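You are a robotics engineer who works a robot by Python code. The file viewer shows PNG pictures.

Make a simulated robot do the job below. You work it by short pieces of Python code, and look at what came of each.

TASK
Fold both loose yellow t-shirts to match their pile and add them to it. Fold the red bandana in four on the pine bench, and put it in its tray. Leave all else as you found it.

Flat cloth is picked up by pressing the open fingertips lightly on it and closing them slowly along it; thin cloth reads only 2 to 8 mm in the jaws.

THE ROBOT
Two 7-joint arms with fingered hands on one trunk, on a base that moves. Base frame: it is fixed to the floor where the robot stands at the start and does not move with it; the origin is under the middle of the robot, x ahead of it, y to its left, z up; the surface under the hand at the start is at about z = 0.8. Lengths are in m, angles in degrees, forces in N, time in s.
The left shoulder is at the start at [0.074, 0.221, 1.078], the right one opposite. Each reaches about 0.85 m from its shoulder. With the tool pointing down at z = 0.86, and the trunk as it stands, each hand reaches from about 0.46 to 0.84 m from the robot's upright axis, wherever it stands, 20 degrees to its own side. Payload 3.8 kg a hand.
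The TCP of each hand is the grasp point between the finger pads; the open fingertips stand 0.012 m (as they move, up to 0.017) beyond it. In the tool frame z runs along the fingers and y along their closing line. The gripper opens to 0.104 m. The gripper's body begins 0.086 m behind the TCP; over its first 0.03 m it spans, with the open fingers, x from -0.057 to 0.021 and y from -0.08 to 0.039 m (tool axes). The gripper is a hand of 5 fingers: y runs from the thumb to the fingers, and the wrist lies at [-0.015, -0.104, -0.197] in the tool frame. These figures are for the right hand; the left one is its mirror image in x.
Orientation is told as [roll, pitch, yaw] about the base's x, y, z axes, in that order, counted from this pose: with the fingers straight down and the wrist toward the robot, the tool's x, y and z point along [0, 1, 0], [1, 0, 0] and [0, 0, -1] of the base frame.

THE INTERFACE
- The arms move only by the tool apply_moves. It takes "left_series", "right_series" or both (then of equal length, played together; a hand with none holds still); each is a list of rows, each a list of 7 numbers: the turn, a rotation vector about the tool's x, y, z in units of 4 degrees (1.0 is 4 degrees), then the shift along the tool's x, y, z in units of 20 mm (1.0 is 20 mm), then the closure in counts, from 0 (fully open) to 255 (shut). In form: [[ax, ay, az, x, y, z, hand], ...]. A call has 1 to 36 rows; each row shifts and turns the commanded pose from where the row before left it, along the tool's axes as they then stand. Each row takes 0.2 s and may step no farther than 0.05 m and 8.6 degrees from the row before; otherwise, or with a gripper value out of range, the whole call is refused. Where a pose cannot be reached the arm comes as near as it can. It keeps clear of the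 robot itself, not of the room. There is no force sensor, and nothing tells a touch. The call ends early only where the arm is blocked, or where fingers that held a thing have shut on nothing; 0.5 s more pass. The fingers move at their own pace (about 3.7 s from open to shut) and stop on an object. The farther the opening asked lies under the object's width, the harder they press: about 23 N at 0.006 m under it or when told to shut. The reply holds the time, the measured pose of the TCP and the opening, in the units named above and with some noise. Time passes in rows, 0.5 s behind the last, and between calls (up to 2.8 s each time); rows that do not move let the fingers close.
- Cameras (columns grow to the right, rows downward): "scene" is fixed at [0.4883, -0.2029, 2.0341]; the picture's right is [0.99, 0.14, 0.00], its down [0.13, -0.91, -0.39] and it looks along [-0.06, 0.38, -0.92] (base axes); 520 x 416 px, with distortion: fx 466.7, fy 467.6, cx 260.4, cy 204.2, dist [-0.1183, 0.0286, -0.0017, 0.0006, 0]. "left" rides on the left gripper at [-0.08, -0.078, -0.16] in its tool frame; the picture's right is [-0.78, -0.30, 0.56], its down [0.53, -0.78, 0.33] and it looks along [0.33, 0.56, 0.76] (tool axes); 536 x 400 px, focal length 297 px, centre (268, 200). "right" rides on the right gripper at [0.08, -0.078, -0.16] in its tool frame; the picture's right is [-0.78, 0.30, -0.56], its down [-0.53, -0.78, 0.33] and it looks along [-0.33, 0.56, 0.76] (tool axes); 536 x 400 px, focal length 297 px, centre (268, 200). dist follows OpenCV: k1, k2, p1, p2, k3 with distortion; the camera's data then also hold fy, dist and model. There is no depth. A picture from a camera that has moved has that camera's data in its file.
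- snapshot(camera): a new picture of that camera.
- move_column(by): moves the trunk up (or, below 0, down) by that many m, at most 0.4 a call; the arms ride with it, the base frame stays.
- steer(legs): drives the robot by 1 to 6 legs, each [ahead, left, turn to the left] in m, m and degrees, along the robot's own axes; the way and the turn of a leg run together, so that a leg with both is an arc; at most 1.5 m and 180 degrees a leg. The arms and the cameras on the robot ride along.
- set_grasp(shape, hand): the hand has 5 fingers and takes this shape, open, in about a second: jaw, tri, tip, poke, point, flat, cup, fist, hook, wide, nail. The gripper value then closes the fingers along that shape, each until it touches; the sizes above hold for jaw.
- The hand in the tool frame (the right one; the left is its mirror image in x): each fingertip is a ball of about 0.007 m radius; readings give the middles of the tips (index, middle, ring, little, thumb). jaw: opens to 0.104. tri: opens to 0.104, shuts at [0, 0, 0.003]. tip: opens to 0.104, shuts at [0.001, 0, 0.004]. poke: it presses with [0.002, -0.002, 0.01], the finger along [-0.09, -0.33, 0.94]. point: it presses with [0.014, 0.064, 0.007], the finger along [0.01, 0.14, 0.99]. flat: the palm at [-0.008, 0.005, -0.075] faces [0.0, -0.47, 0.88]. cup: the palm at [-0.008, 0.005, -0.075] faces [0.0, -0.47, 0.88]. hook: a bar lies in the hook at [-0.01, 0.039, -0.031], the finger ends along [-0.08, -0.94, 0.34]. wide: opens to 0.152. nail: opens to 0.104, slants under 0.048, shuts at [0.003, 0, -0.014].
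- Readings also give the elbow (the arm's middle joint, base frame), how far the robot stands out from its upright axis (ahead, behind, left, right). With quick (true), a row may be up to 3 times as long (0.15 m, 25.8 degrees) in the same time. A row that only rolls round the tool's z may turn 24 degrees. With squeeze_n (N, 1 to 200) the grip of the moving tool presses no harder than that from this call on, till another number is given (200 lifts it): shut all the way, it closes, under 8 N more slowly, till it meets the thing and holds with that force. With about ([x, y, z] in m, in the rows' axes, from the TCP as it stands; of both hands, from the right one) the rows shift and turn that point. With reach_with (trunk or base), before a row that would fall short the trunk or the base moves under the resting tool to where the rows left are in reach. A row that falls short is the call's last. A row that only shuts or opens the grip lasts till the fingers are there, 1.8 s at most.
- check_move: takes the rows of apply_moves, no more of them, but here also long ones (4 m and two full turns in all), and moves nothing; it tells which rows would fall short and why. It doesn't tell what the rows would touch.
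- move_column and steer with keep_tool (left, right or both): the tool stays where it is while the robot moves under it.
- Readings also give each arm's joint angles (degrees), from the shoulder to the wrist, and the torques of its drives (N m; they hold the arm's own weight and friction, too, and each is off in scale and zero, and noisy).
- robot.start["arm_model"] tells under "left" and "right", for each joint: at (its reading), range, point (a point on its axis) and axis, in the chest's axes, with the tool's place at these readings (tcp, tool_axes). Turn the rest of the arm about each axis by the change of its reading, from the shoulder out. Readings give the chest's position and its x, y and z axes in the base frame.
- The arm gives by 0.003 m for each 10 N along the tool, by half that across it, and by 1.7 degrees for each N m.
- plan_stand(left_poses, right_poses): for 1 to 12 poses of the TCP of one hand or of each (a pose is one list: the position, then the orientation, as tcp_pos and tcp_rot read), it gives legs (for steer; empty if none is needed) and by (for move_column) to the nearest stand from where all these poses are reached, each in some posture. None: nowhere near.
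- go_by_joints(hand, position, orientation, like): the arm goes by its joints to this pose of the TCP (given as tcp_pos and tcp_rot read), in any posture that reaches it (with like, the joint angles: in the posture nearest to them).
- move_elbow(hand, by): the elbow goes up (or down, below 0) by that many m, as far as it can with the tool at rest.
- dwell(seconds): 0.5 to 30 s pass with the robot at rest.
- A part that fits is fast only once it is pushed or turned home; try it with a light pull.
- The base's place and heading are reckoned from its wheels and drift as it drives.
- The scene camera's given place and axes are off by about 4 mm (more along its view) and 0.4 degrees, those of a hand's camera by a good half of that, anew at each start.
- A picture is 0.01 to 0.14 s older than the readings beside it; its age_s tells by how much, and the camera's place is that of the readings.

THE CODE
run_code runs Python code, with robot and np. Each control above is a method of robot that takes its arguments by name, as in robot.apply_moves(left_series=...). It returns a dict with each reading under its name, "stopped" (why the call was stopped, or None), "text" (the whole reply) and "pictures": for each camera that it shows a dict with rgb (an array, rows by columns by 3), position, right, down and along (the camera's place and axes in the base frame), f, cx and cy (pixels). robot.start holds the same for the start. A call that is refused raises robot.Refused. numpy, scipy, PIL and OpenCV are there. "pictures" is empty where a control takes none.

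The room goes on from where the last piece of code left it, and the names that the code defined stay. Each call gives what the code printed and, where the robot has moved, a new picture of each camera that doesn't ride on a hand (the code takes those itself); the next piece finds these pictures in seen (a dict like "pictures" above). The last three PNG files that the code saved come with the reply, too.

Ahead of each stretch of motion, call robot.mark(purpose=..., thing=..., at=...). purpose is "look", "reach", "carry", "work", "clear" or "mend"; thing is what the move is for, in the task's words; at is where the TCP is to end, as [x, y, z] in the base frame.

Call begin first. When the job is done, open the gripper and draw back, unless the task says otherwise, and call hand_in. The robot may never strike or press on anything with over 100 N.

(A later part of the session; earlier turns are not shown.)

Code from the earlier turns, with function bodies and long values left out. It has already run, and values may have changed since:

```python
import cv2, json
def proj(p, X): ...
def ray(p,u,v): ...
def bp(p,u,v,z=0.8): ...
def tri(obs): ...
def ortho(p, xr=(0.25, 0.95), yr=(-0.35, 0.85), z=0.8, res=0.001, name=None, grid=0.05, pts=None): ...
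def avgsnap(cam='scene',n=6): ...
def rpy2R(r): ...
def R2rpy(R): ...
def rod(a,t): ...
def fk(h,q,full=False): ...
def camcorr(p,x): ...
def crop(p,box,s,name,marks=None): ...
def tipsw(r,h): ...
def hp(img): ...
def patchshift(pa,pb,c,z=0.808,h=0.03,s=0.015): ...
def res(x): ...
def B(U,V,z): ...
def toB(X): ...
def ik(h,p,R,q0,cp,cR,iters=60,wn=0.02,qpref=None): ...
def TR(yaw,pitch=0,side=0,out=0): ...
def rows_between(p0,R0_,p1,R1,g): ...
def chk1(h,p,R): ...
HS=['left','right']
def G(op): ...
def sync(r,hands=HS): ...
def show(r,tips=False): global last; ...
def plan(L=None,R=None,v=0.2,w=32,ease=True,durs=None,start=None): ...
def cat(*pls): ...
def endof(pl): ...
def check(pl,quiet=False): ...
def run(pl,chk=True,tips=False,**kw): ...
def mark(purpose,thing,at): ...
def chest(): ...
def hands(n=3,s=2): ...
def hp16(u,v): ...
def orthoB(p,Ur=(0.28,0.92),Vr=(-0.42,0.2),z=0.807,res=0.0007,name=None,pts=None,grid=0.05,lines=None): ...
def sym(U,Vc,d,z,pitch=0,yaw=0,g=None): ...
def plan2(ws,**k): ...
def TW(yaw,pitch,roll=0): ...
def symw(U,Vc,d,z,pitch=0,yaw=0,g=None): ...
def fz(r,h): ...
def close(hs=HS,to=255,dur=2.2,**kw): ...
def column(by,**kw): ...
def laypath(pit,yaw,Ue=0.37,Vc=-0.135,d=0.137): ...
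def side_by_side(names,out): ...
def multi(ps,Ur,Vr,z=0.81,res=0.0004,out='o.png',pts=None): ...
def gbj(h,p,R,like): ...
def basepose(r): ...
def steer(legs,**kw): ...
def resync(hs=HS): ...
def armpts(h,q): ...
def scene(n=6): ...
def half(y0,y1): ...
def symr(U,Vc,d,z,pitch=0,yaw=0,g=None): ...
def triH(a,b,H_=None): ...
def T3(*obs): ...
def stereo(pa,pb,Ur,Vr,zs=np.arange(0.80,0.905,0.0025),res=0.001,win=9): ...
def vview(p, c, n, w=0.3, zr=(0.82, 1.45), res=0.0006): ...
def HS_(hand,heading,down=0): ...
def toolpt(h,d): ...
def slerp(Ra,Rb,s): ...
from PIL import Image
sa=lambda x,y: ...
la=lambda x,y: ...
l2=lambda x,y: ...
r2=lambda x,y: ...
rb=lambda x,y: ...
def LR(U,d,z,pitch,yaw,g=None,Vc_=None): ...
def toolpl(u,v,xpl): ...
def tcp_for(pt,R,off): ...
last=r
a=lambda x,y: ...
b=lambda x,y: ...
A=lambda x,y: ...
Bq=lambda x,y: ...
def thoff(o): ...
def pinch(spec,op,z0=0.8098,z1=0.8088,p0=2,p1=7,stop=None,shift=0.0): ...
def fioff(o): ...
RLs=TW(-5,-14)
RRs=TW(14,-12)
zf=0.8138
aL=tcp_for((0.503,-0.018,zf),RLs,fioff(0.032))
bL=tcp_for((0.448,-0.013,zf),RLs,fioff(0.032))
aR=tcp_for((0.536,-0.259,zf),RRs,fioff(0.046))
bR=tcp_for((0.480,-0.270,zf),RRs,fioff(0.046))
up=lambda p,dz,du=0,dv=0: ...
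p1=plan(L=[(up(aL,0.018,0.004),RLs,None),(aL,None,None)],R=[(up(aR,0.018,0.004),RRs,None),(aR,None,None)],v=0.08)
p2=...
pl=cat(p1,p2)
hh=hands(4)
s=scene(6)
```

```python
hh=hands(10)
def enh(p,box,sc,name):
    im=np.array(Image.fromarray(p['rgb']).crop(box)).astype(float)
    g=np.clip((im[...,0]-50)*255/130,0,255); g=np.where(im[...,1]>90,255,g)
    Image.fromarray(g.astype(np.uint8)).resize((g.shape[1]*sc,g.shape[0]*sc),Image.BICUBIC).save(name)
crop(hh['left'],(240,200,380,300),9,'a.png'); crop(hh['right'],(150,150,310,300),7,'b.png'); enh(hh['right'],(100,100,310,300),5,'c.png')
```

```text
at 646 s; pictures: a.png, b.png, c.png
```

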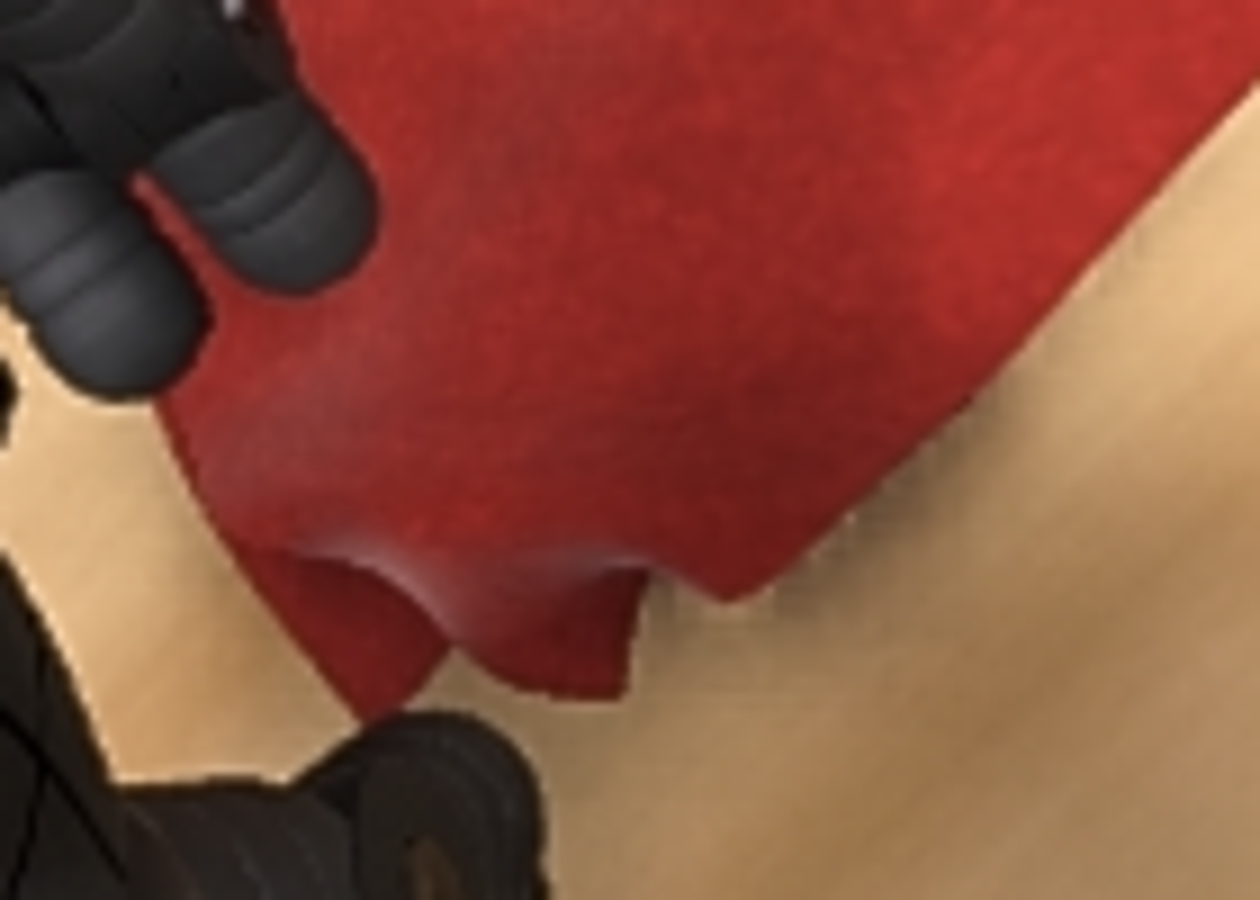

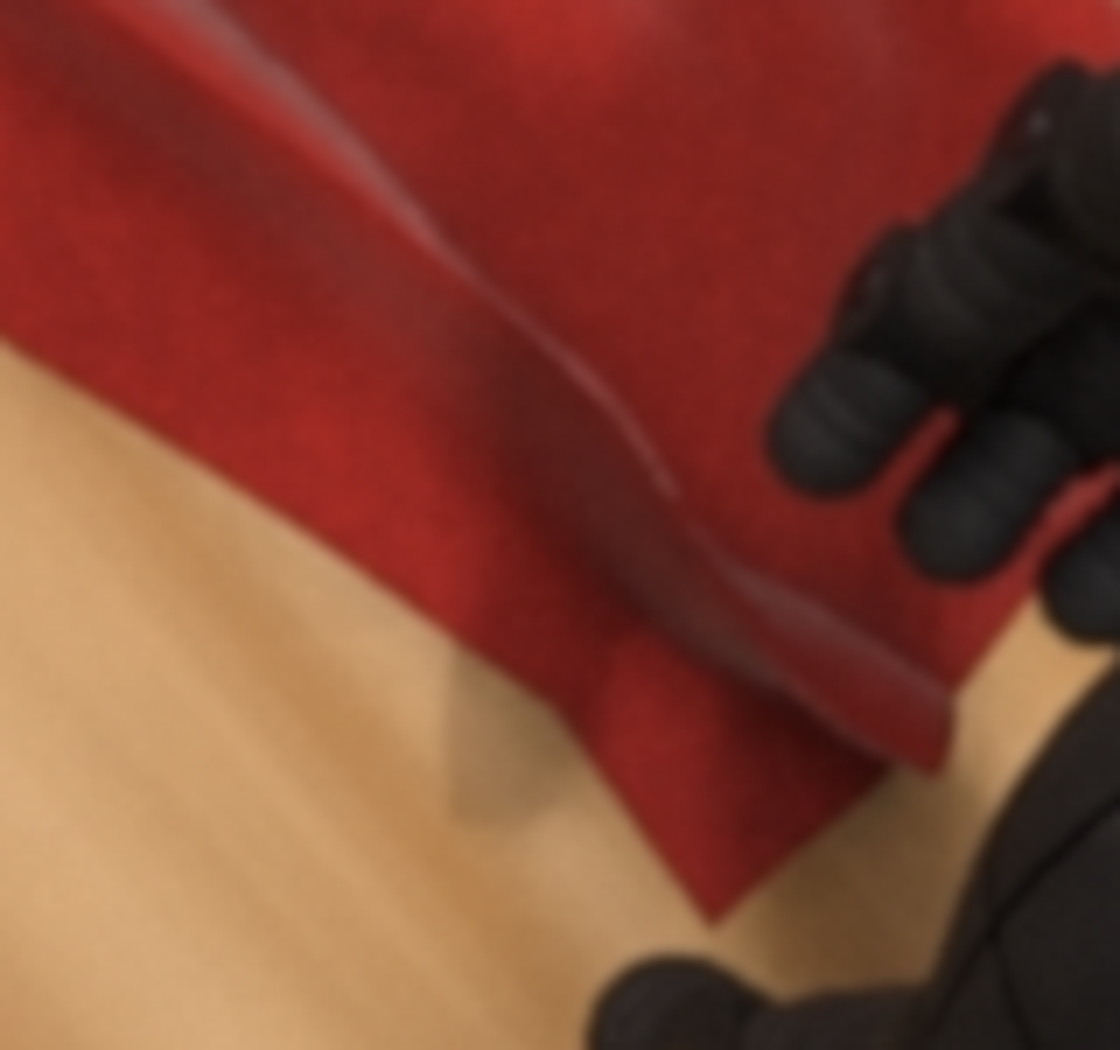

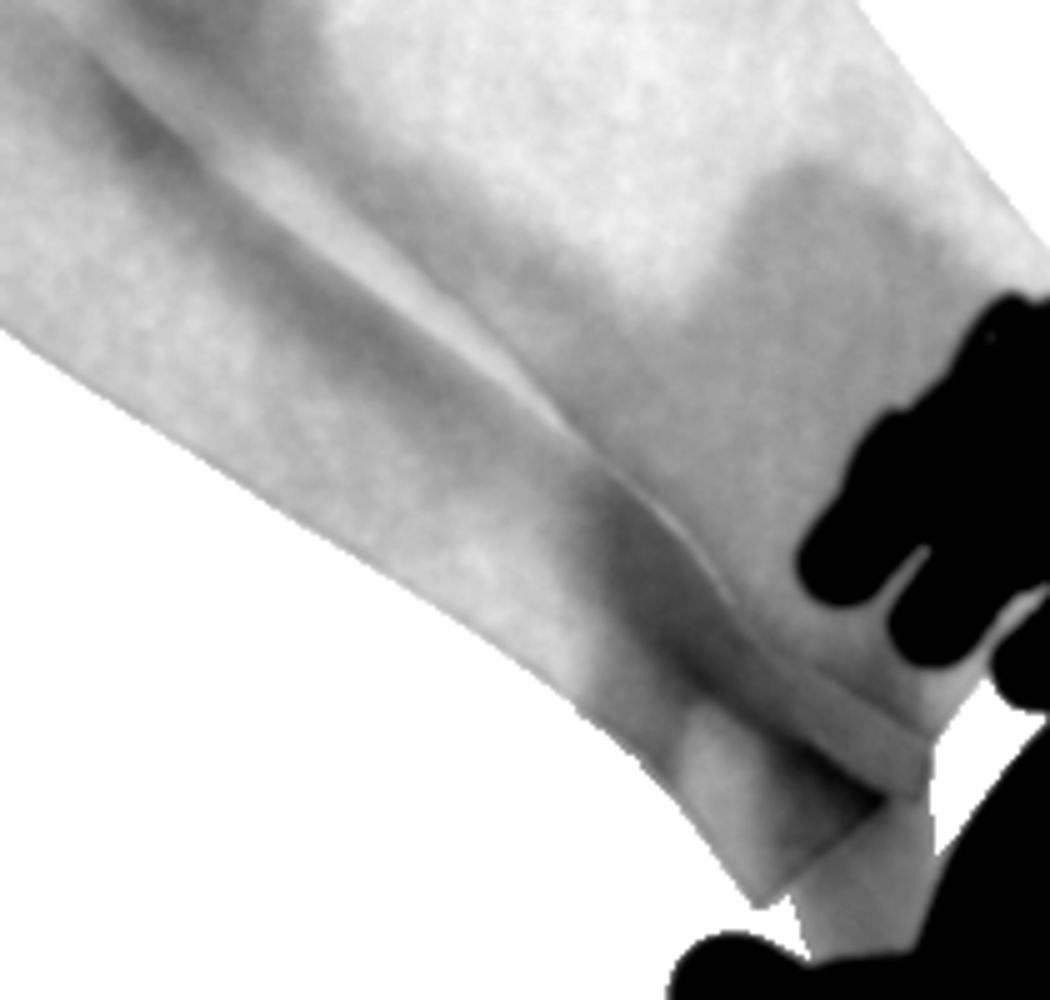

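```python
for nm,(u,v),z in [('low tip',(365,728),0.803),('tip',(622,700),0.804),('crestA',(330,545),0.811),('crestB',(630,558),0.810),('side',(230,540),0.806),('edge',(730,602),0.806),('edge2',(1250,95),0.804),('low edge',(455,648),0.803)]:
    print('L',nm,np.round(toB(bp(hh['left'],240+u/9-.5,200+v/9-.5,z)),4))
for nm,(u,v),z in [('low tip',(712,930),0.803),('end far',(952,700),0.818),('end near',(938,778),0.818),('crest',(690,520),0.822),('crest2',(440,240),0.818),('foot',(625,635),0.805),('edge',(555,708),0.804),('side',(1030,600),0.806)]:
    print('R',nm,np.round(toB(bp(hh['right'],150+u/7-.5,150+v/7-.5,z)),4))
print(toB(hh['left']['position']),toB(hh['right']['position']))
s=scene(6)
orthoB(hh['left'],(0.39,0.49),(-0.06,0.05),z=0.806,res=0.00015,name='a.png',grid=0.01)
orthoB(hh['right'],(0.43,0.55),(-0.33,-0.20),z=0.806,res=0.00015,name='b.png',grid=0.01)
multi([s,hh['left'],hh['right']],(0.42,0.54),(-0.26,-0.10),z=0.806,res=0.0003,out='o.png')
```

```text
L low tip [0.4306 0.0241 0.803 ]
L tip [0.4151 0.0025 0.804 ]
L crestA [0.4423 0.0127 0.811 ]
L crestB [ 0.4216 -0.0082  0.81  ]
L side [0.4523 0.0225 0.806 ]
L edge [ 0.4139 -0.0114  0.806 ]
L edge2 [ 0.4137 -0.0724  0.804 ]
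L low edge [0.4297 0.0122 0.803 ]
R low tip [ 0.457  -0.3045  0.803 ]
R end far [ 0.494  -0.3033  0.818 ]
R end near [ 0.4855 -0.3084  0.818 ]
R crest [ 0.4792 -0.2634  0.822 ]
R crest2 [ 0.4791 -0.2209  0.818 ]
R foot [ 0.4718 -0.2711  0.805 ]
R edge [ 0.4594 -0.2716  0.804 ]
R side [ 0.5208 -0.3073  0.806 ]
[ 0.34956964 -0.07111341  1.0295    ] [ 0.36536067 -0.22262543  1.0295    ]
at 646 s; pictures: a.png, b.png, o.png
```

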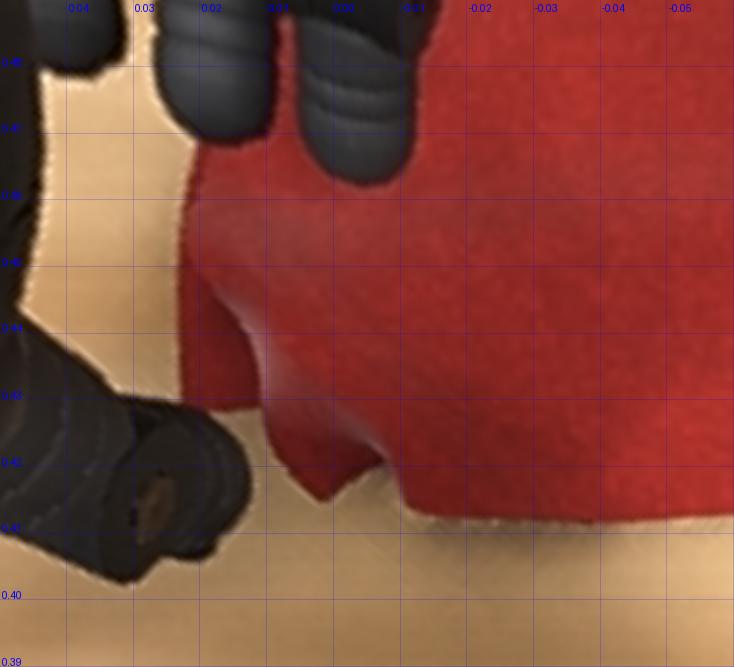

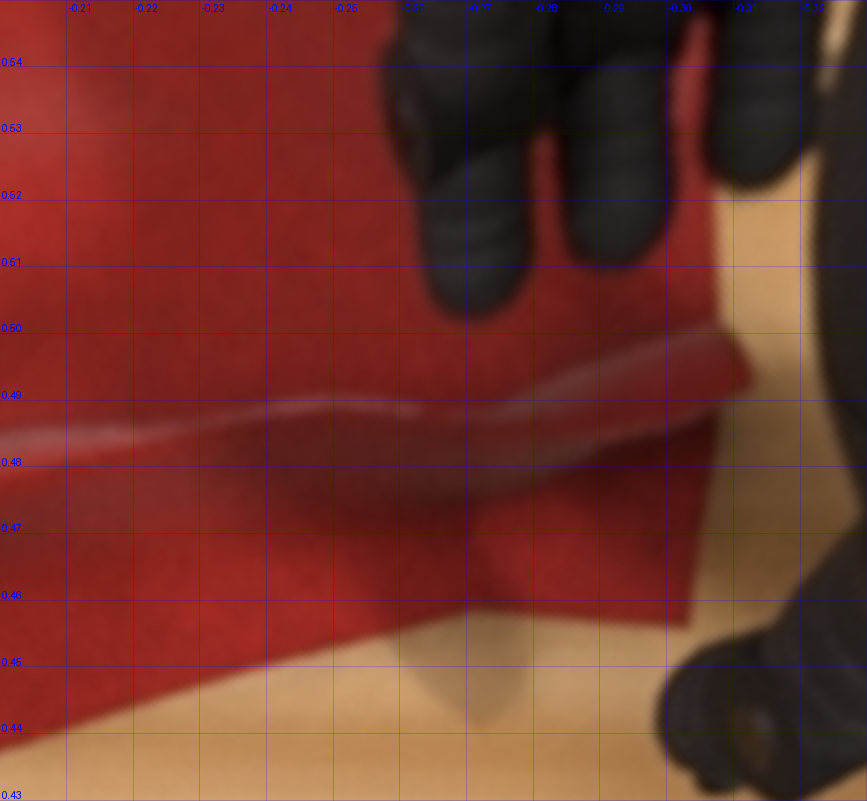

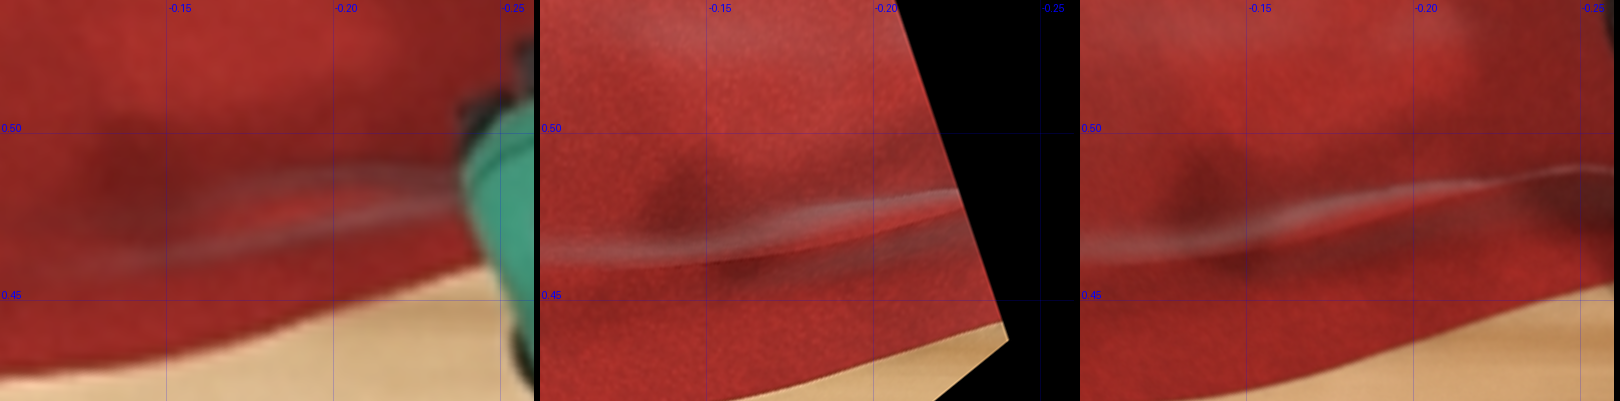

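```python
yl,yr=-30,14
oL_,oR_=0.025,0.034
RLp=TW(yl,4); RRp=TW(yr,0)
pL=tcp_for((0.4175,0.0025-0.002,0.8068),RLp,thoff(oL_)); pR=(0.486,-0.289,0.8182)
print(pL,pR)
mark('mend','red bandana',pL)
pl=plan(L=[(up(pL,0.022),RLp,G(oL_)),(pL,None,None)],R=[(up(pR,0.026),RRp,G(oR_)),(pR,None,None)],v=0.07)
run(pl,tips=True)
hh=hands(3)
im=np.hstack([cv2.resize(hh[h]['rgb'][170:350,(200 if h=='left' else 160):(380 if h=='left' else 340)],None,fx=4,fy=4,interpolation=cv2.INTER_CUBIC) for h in HS]); Image.fromarray(im).save('a.png')
```

```text
(np.float64(0.4358929572676602), np.float64(-0.01011917882967692), np.float64(0.8112924563362781)) (0.486, -0.289, 0.8182)
t 648.5 stopped None chest [0.0617, -0.1287, 1.0862] base [0.0252, -0.138, 10.8]
  left B [ 0.4362 -0.008   0.8112] err mm [ 0.3  2.1 -0.1] deg [-0.3  0.2  0.3] gap 0.0224 q [40.1, 64.2, -41.8, 138.5, 43.6, -64.3, 34.4] tq [6.74, 5.11, 4.76, 2.3, -0.25, 0.16, 0.14]
     tips [[-0.0053, 0.014, 0.003], [0.0105, 0.0153, 0.0038], [0.0271, 0.0155, -0.0003], [0.0428, 0.0162, -0.0116], [-0.0016, -0.0094, 0.0003]]
  right B [ 0.4854 -0.2895  0.8167] err mm [-0.6 -0.5 -1.5] deg [ 0.   0.1 -0.1] gap 0.0334 q [50.7, 57.2, -46.4, 129.5, 41.8, -76.5, 45.3] tq [10.59, 3.64, 5.04, 4.58, -0.54, 0.49, 0.02]
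     tips [[0.0057, 0.0249, 0.0044], [-0.0106, 0.0237, 0.0028], [-0.0274, 0.0254, -0.0004], [-0.0432, 0.027, -0.0119], [-0.0007, -0.0256, 0.0028]]
at 649 s; pictures: scene, hands.png, a.png
```

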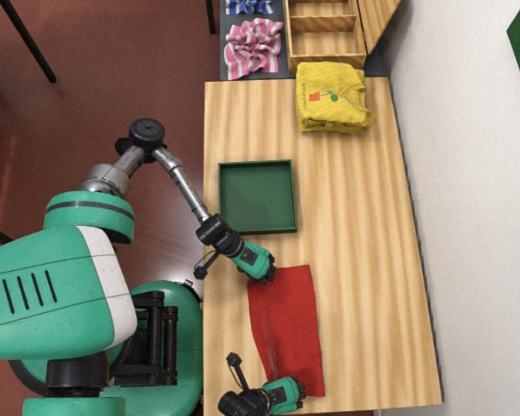

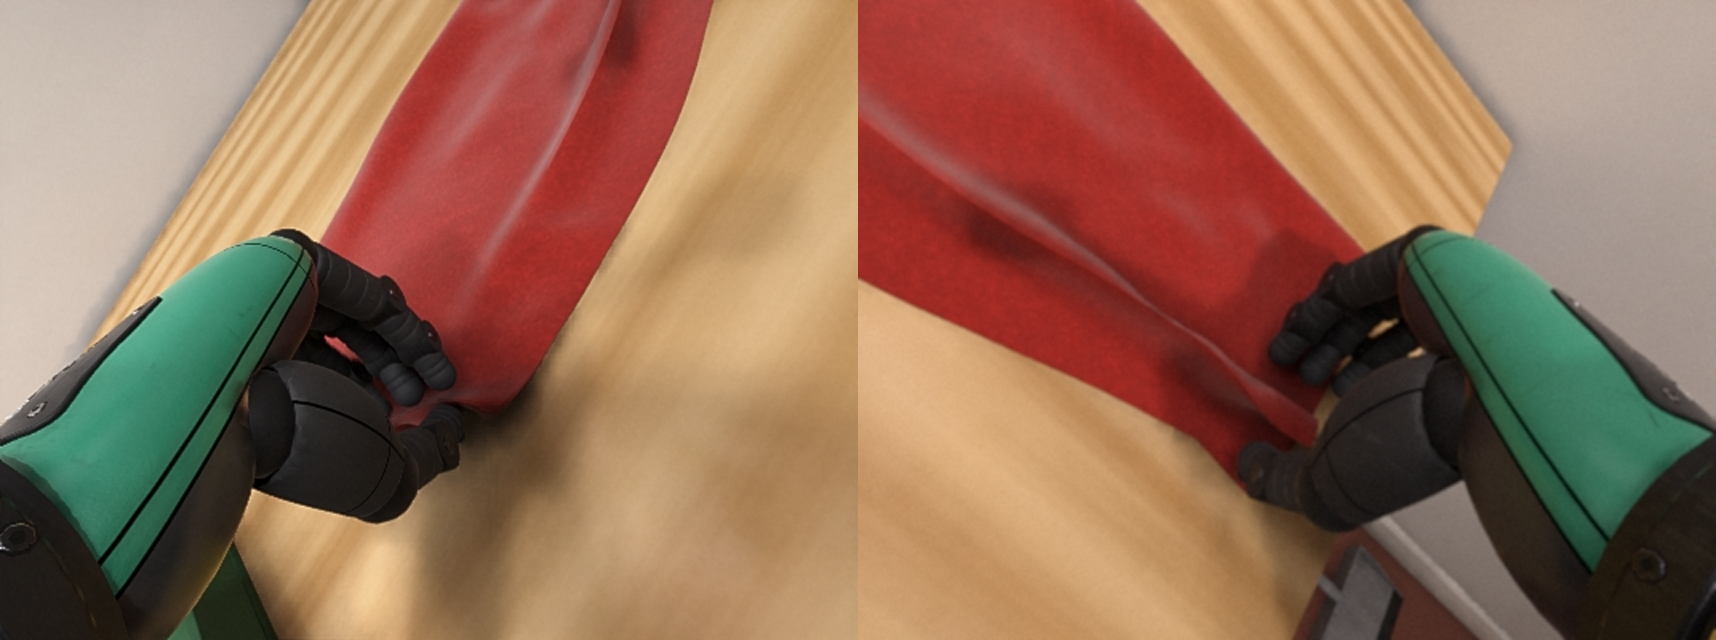

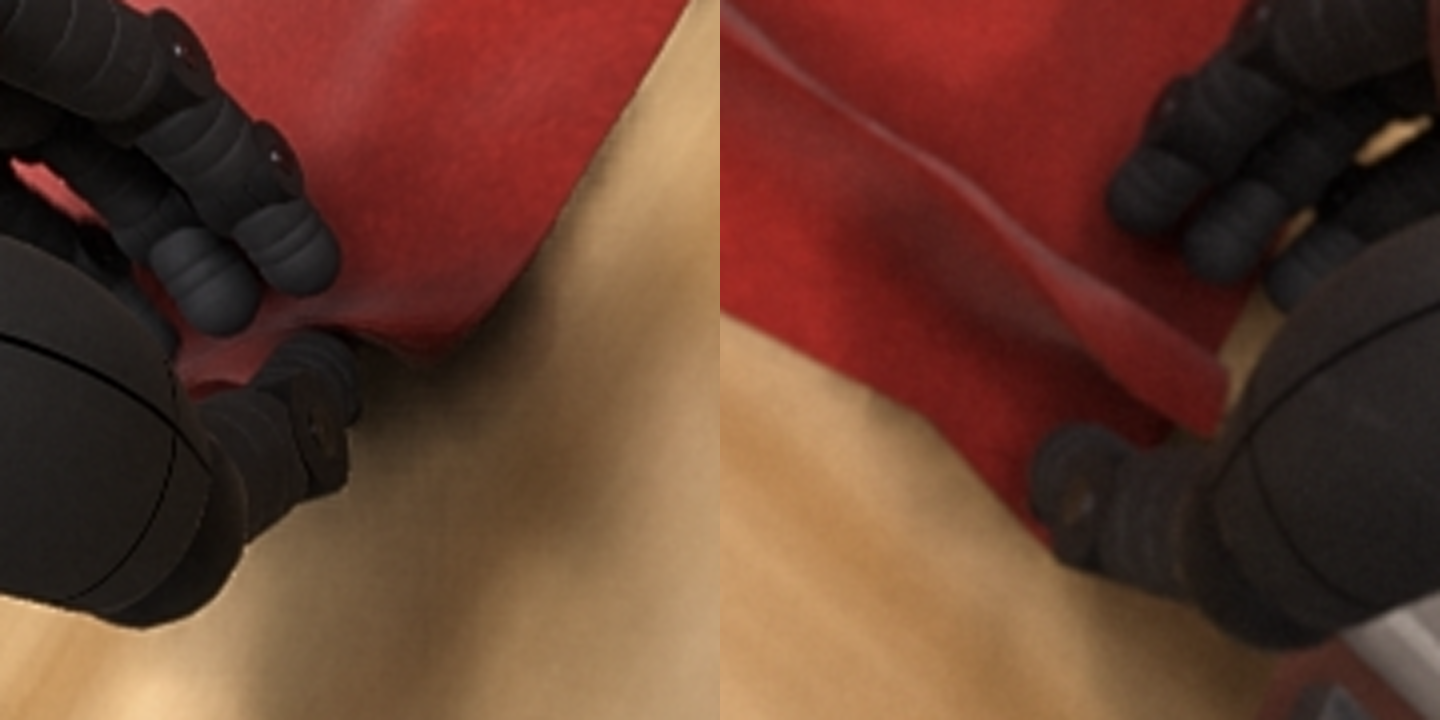

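```python
pl=plan(L=[((pL[0]+0.001,pL[1]-0.001,0.8100),TW(yl,6),255)],R=[((0.484,-0.2895,0.8182),None,255)],durs=[1.4],ease=False)
for r_ in pl['left']['rows'][1:]: r_[6]=255
for r_ in pl['right']['rows'][3:]: r_[6]=255
run(pl,chk=False,tips=True)
hh0=hands(2)
mark('mend','red bandana',(0.60,0.0,0.95))
pl=plan(L=[((pL[0]+0.03,-0.006,0.845),TW(yl,2),None)],R=[((0.505,-0.289,0.845),None,None)],v=0.1)
run(pl,tips=True)
hh=hands(3)
im=np.vstack([np.hstack([cv2.resize(q[h]['rgb'][170:350,(200 if h=='left' else 160):(380 if h=='left' else 340)],None,fx=3,fy=3,interpolation=cv2.INTER_CUBIC) for h in HS]) for q in (hh0,hh)]); Image.fromarray(im).save('a.png')
```

```text
t 651.7 stopped None chest [0.0604, -0.1295, 1.0864] base [0.0253, -0.138, 10.8]
  left B [ 0.4358 -0.0099  0.8141] err mm [-1.1  1.2  4.1] deg [-1.   0.2  0.8] gap 0.0 q [38.3, 65.7, -41.2, 139.6, 41.6, -60.8, 35.3] tq [4.33, 7.13, 2.39, -0.04, -0.42, -0.67, -0.02]
     tips [[-0.0054, 0.0062, 0.0046], [0.0109, 0.0061, 0.0051], [0.0274, -0.0002, 0.0001], [0.0428, 0.0018, -0.0124], [0.0021, -0.0048, 0.004]]
  right B [ 0.4839 -0.2893  0.8175] err mm [-0.1  0.2 -0.7] deg [-0.1  0.1 -0.1] gap 0.0 q [50.6, 57.2, -46.4, 129.6, 41.7, -76.5, 45.4] tq [10.03, 3.32, 4.57, 4.14, -0.61, 0.52, 0.01]
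     tips [[0.0068, 0.0044, 0.0048], [-0.0123, 0.0026, 0.0037], [-0.0285, 0.0001, -0.0001], [-0.0423, 0.0019, -0.0114], [0.0001, -0.0072, 0.0031]]
t 653.4 stopped None chest [0.0616, -0.1287, 1.0867] base [0.0253, -0.138, 10.8]
  left B [ 0.4655 -0.0042  0.8439] err mm [-0.4  1.8 -1.1] deg [-0.5  0.2  0.6] gap 0.0 q [49.3, 60.0, -41.5, 132.9, 52.3, -70.5, 29.7] tq [9.43, 5.59, 6.61, 2.51, -0.56, 0.24, 0.15]
     tips [[-0.0051, 0.0061, 0.0046], [0.0109, 0.0061, 0.0051], [0.0274, -0.0002, 0.0001], [0.0428, 0.0018, -0.0124], [0.0024, -0.0049, 0.0036]]
  right B [ 0.5061 -0.2886  0.8438] err mm [ 1.1  0.4 -1.2] deg [ 0.   0.1 -0.1] gap 0.0 q [55.3, 54.1, -45.1, 125.9, 45.3, -79.8, 42.5] tq [10.68, 3.43, 5.0, 3.48, -0.94, 0.39, -0.02]
     tips [[0.0075, 0.003, 0.0035], [-0.011, 0.0029, 0.0053], [-0.0285, 0.0001, -0.0001], [-0.0423, 0.0019, -0.0114], [-0.0018, -0.0074, 0.0029]]
at 653 s; pictures: scene, hands.png, a.png
```

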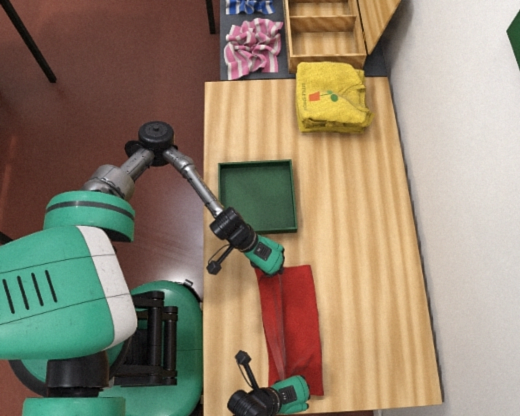

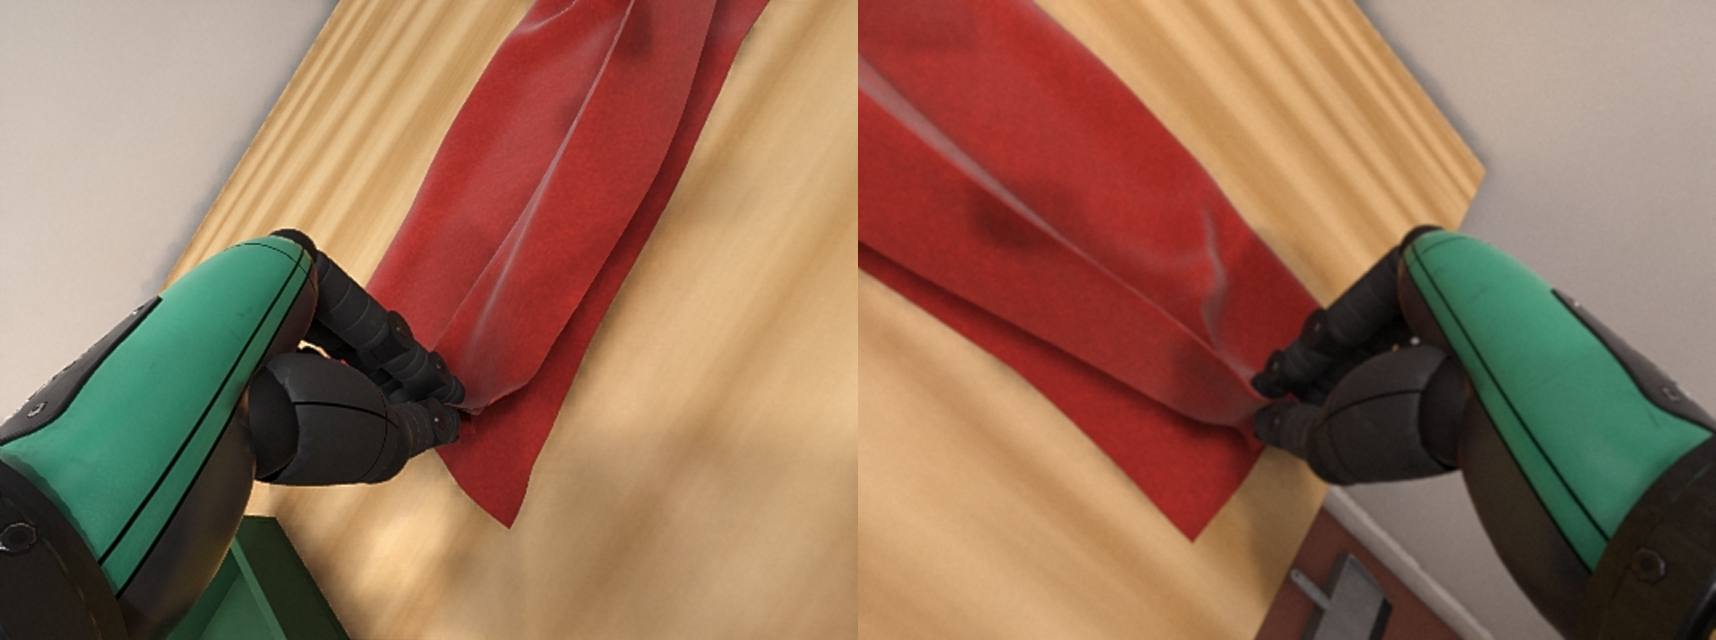

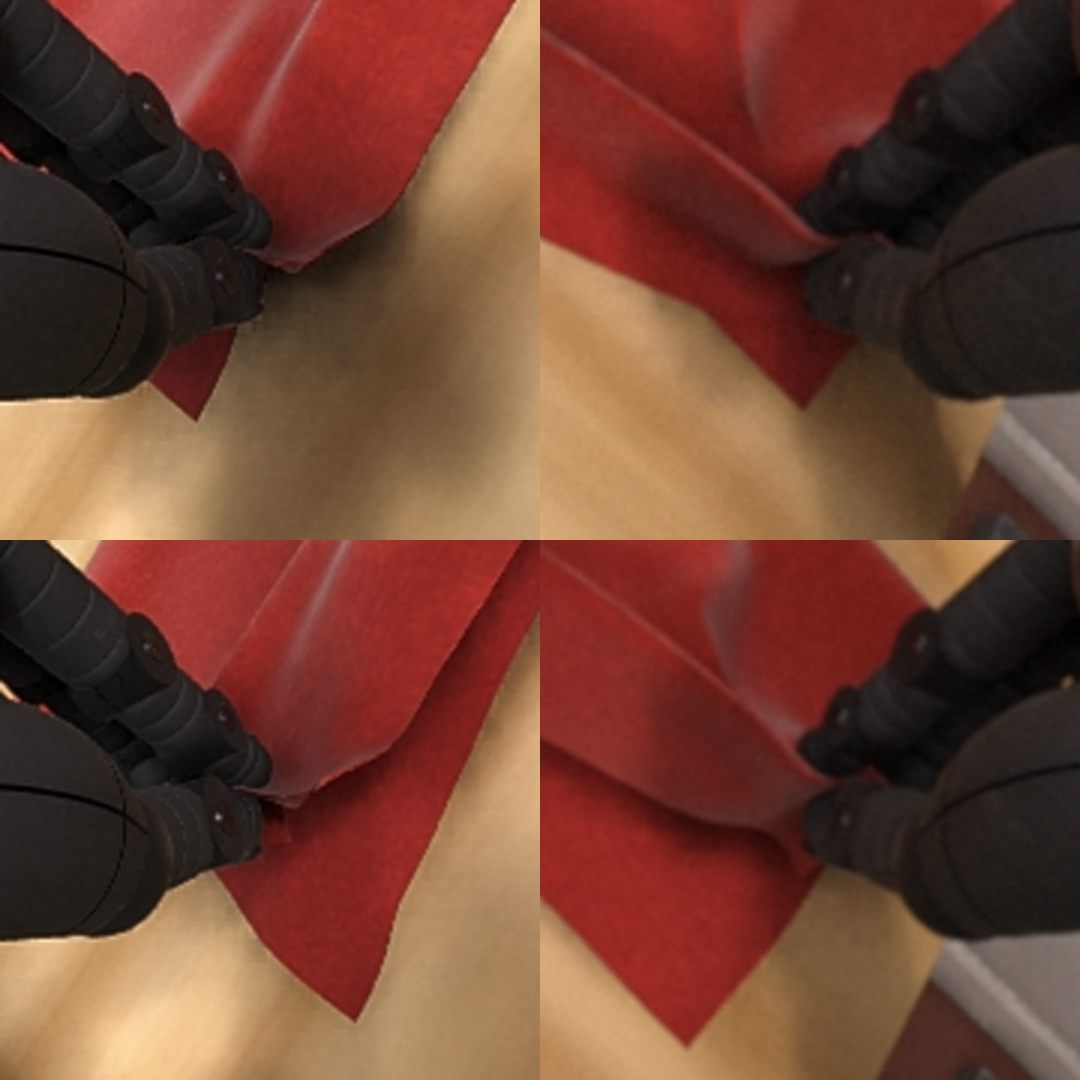

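```python
print('NL',np.round(toB(bp(hh['left'],510/1.6-.5,529/1.6-.5,0.803)),4),'NR',np.round(toB(bp(hh['right'],(1193-858)/1.6-.5,543/1.6-.5,0.803)),4))
mark('work','red bandana',(0.612,-0.002,0.945))
pl=plan(L=[((0.54,-0.004,0.90),TW(-26,0),None),((0.59,-0.003,0.946),TW(-24,-4),None),((0.612,-0.003,0.944),TW(-24,-5),None)],
        R=[((0.57,-0.289,0.893),TW(14,0),None),((0.615,-0.289,0.932),TW(14,-4),None),((0.637,-0.289,0.930),TW(14,-5),None)],v=0.1)
run(pl)
hh=hands(3); s=scene(5)
multi([s,hh['left'],hh['right']],(0.40,0.70),(-0.36,0.08),z=0.804,res=0.00075,out='o.png')
crop(s,(235,245,355,410),7,'c.png')
```

```text
NL [0.4321 0.0245 0.803 ] NR [ 0.4577 -0.3038  0.803 ]
t 656.1 stopped None chest [0.062, -0.1286, 1.0867] base [0.0253, -0.138, 10.8]
  left B [ 0.6111 -0.0018  0.9439] err mm [-0.9  1.2 -0.1] deg [-0.5  0.1  0.5] gap 0.0 q [78.3, 34.7, -44.4, 93.8, 58.0, -89.6, 17.6] tq [14.64, 2.3, 6.59, 2.64, -0.61, 0.23, 0.11]
  right B [ 0.6382 -0.2886  0.9285] err mm [ 1.2  0.4 -1.5] deg [ 0.1 -0.1 -0. ] gap 0.0 q [78.9, 33.0, -46.0, 88.3, 52.1, -88.9, 24.1] tq [16.06, 1.79, 4.61, 3.76, -0.92, 0.43, -0.1]
at 656 s; pictures: scene, hands.png, o.png, c.png
```

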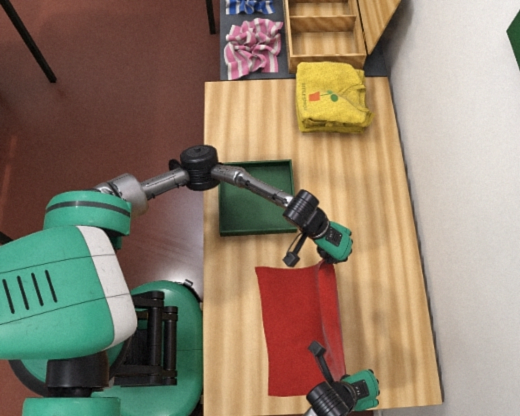

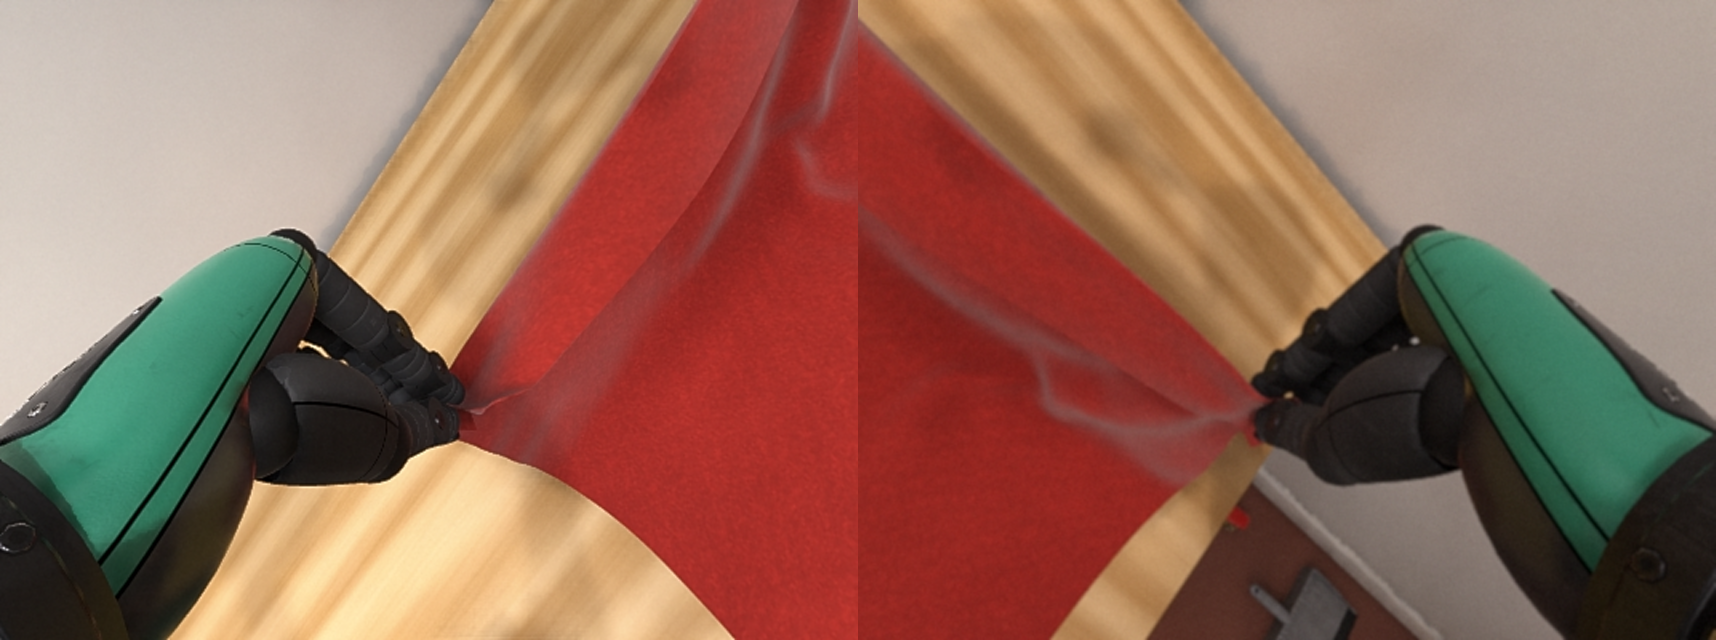

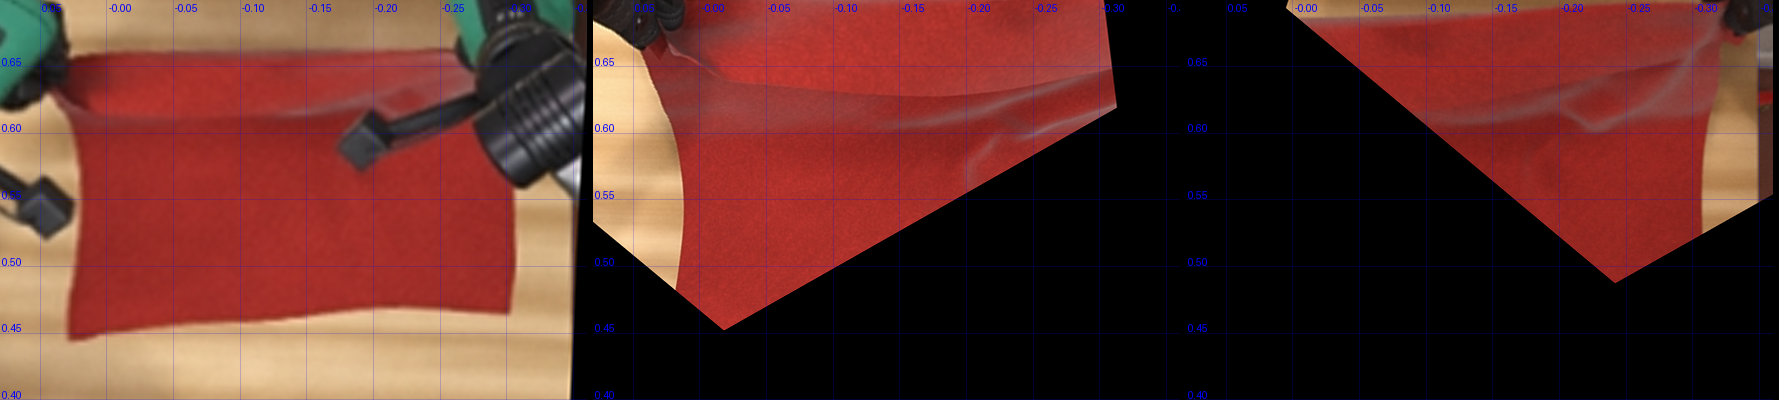

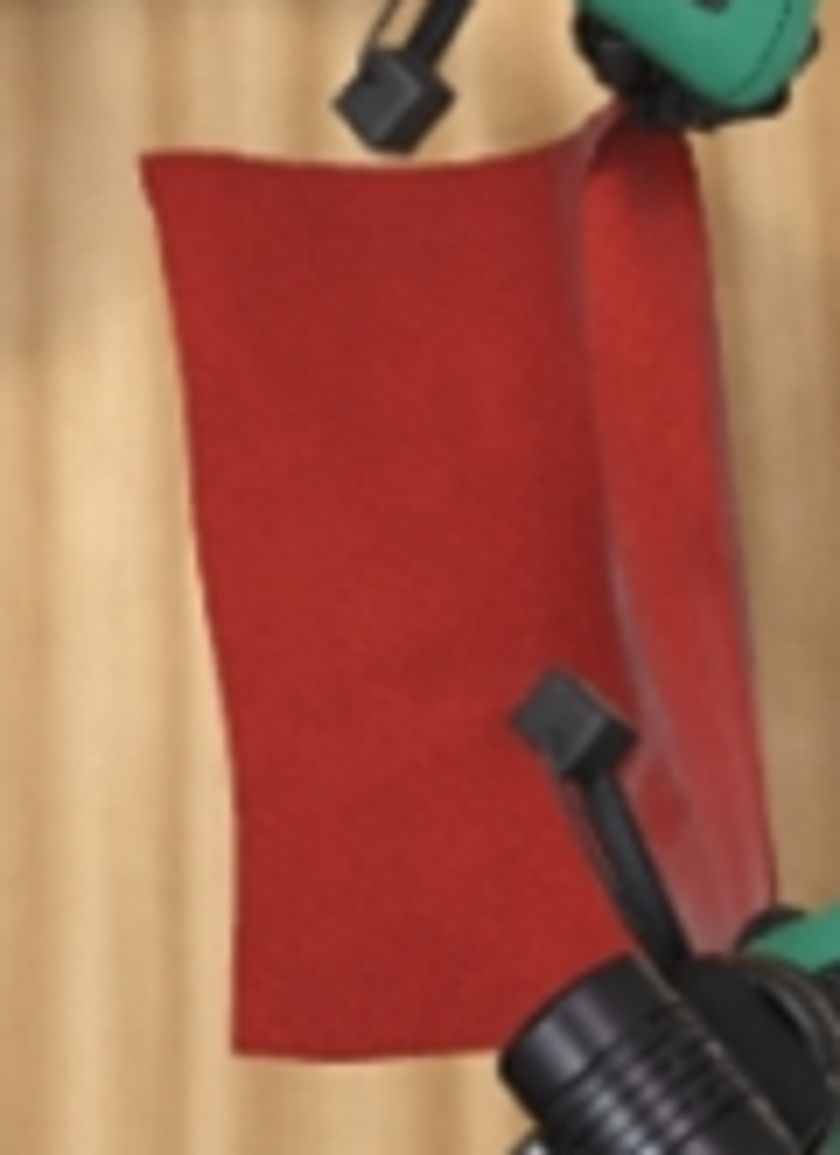

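```python
mark('work','red bandana',(0.462,0.002,0.818))
pl=plan(L=[((0.595,-0.002,0.936),TW(-25,-4),None),((0.53,0.0,0.872),TW(-27,-4),None),((0.495,0.001,0.845),TW(-29,-4),None),((0.472,0.002,0.836),TW(-30,-4),None)],
        R=[((0.62,-0.289,0.922),TW(14,-4),None),((0.562,-0.289,0.865),TW(14,-5),None),((0.53,-0.289,0.843),TW(14,-6),None),((0.509,-0.289,0.836),TW(14,-6),None)],v=0.09)
run(pl)
hh=hands(3); s=scene(5)
multi([s,hh['left'],hh['right']],(0.40,0.68),(-0.36,0.08),z=0.806,res=0.00075,out='o.png')
```

```text
t 659.3 stopped None chest [0.0617, -0.1286, 1.0865] base [0.0253, -0.138, 10.8]
  left B [0.4718 0.0032 0.8341] err mm [-0.2  1.2 -1.9] deg [-0.5  0.2  0.3] gap 0.0 q [52.5, 56.3, -43.0, 127.9, 55.2, -76.6, 26.9] tq [9.79, 6.86, 6.91, 1.52, -0.84, -0.57, -0.07]
  right B [ 0.5098 -0.2877  0.8342] err mm [ 0.8  1.3 -1.8] deg [-0.4  0.2 -0. ] gap 0.0 q [57.8, 50.4, -46.2, 120.7, 48.6, -84.1, 40.0] tq [11.66, 5.0, 5.66, 2.44, -1.32, -0.41, -0.2]
at 659 s; pictures: scene, hands.png, o.png
```

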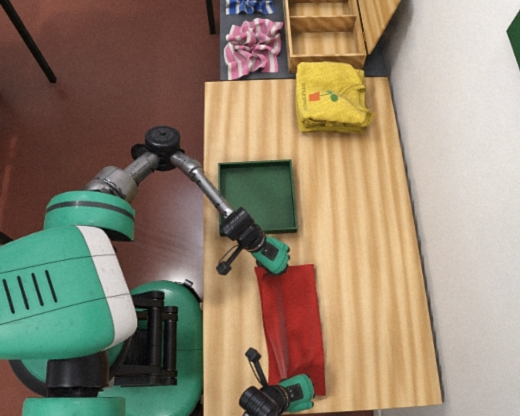

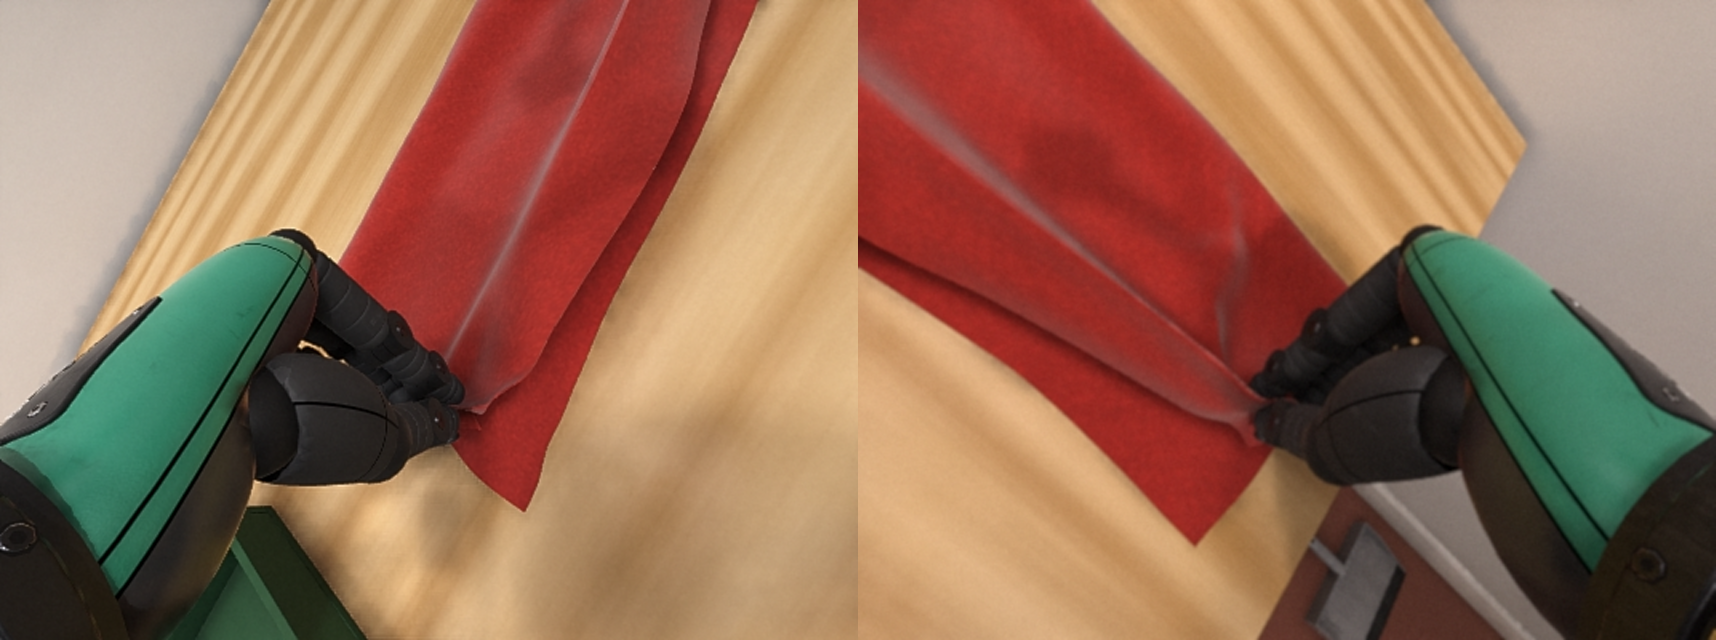

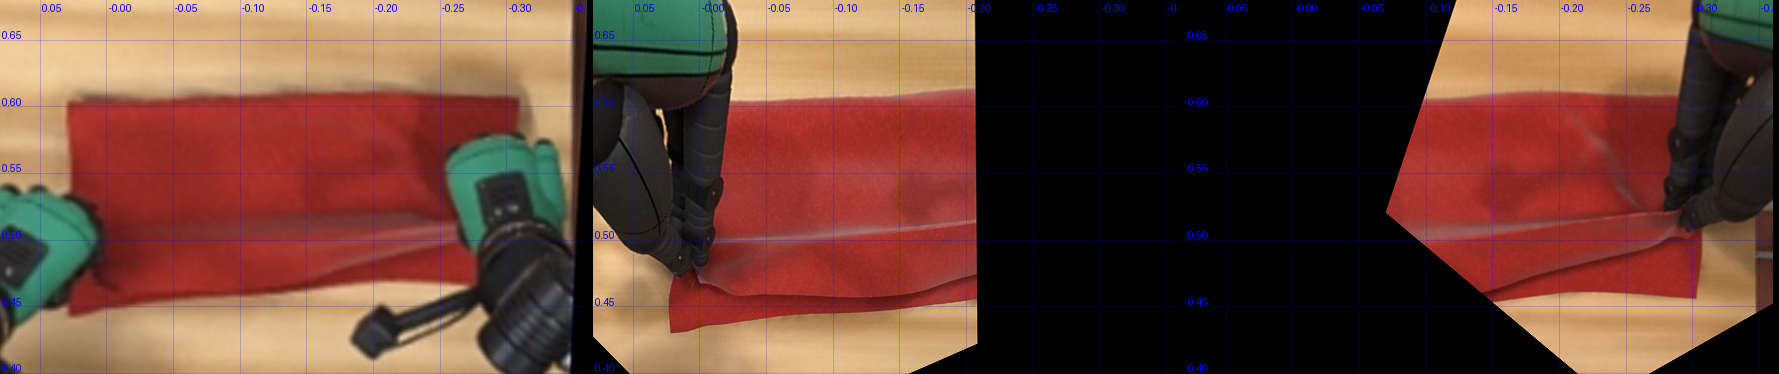

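```python
q=avgsnap('right',12); 
im=np.array(Image.fromarray(q['rgb']).crop((200,190,330,300))).astype(float)
im=255*(np.clip(im/170,0,1))**0.6
Image.fromarray(im.astype(np.uint8)).resize((1300,1100),Image.BICUBIC).save('a.png')
q2=avgsnap('left',12)
im=np.array(Image.fromarray(q2['rgb']).crop((220,190,350,300))).astype(float)
im=255*(np.clip(im/170,0,1))**0.6
Image.fromarray(im.astype(np.uint8)).resize((1300,1100),Image.BICUBIC).save('b.png')
```

```text
at 659 s; pictures: a.png, b.png
```

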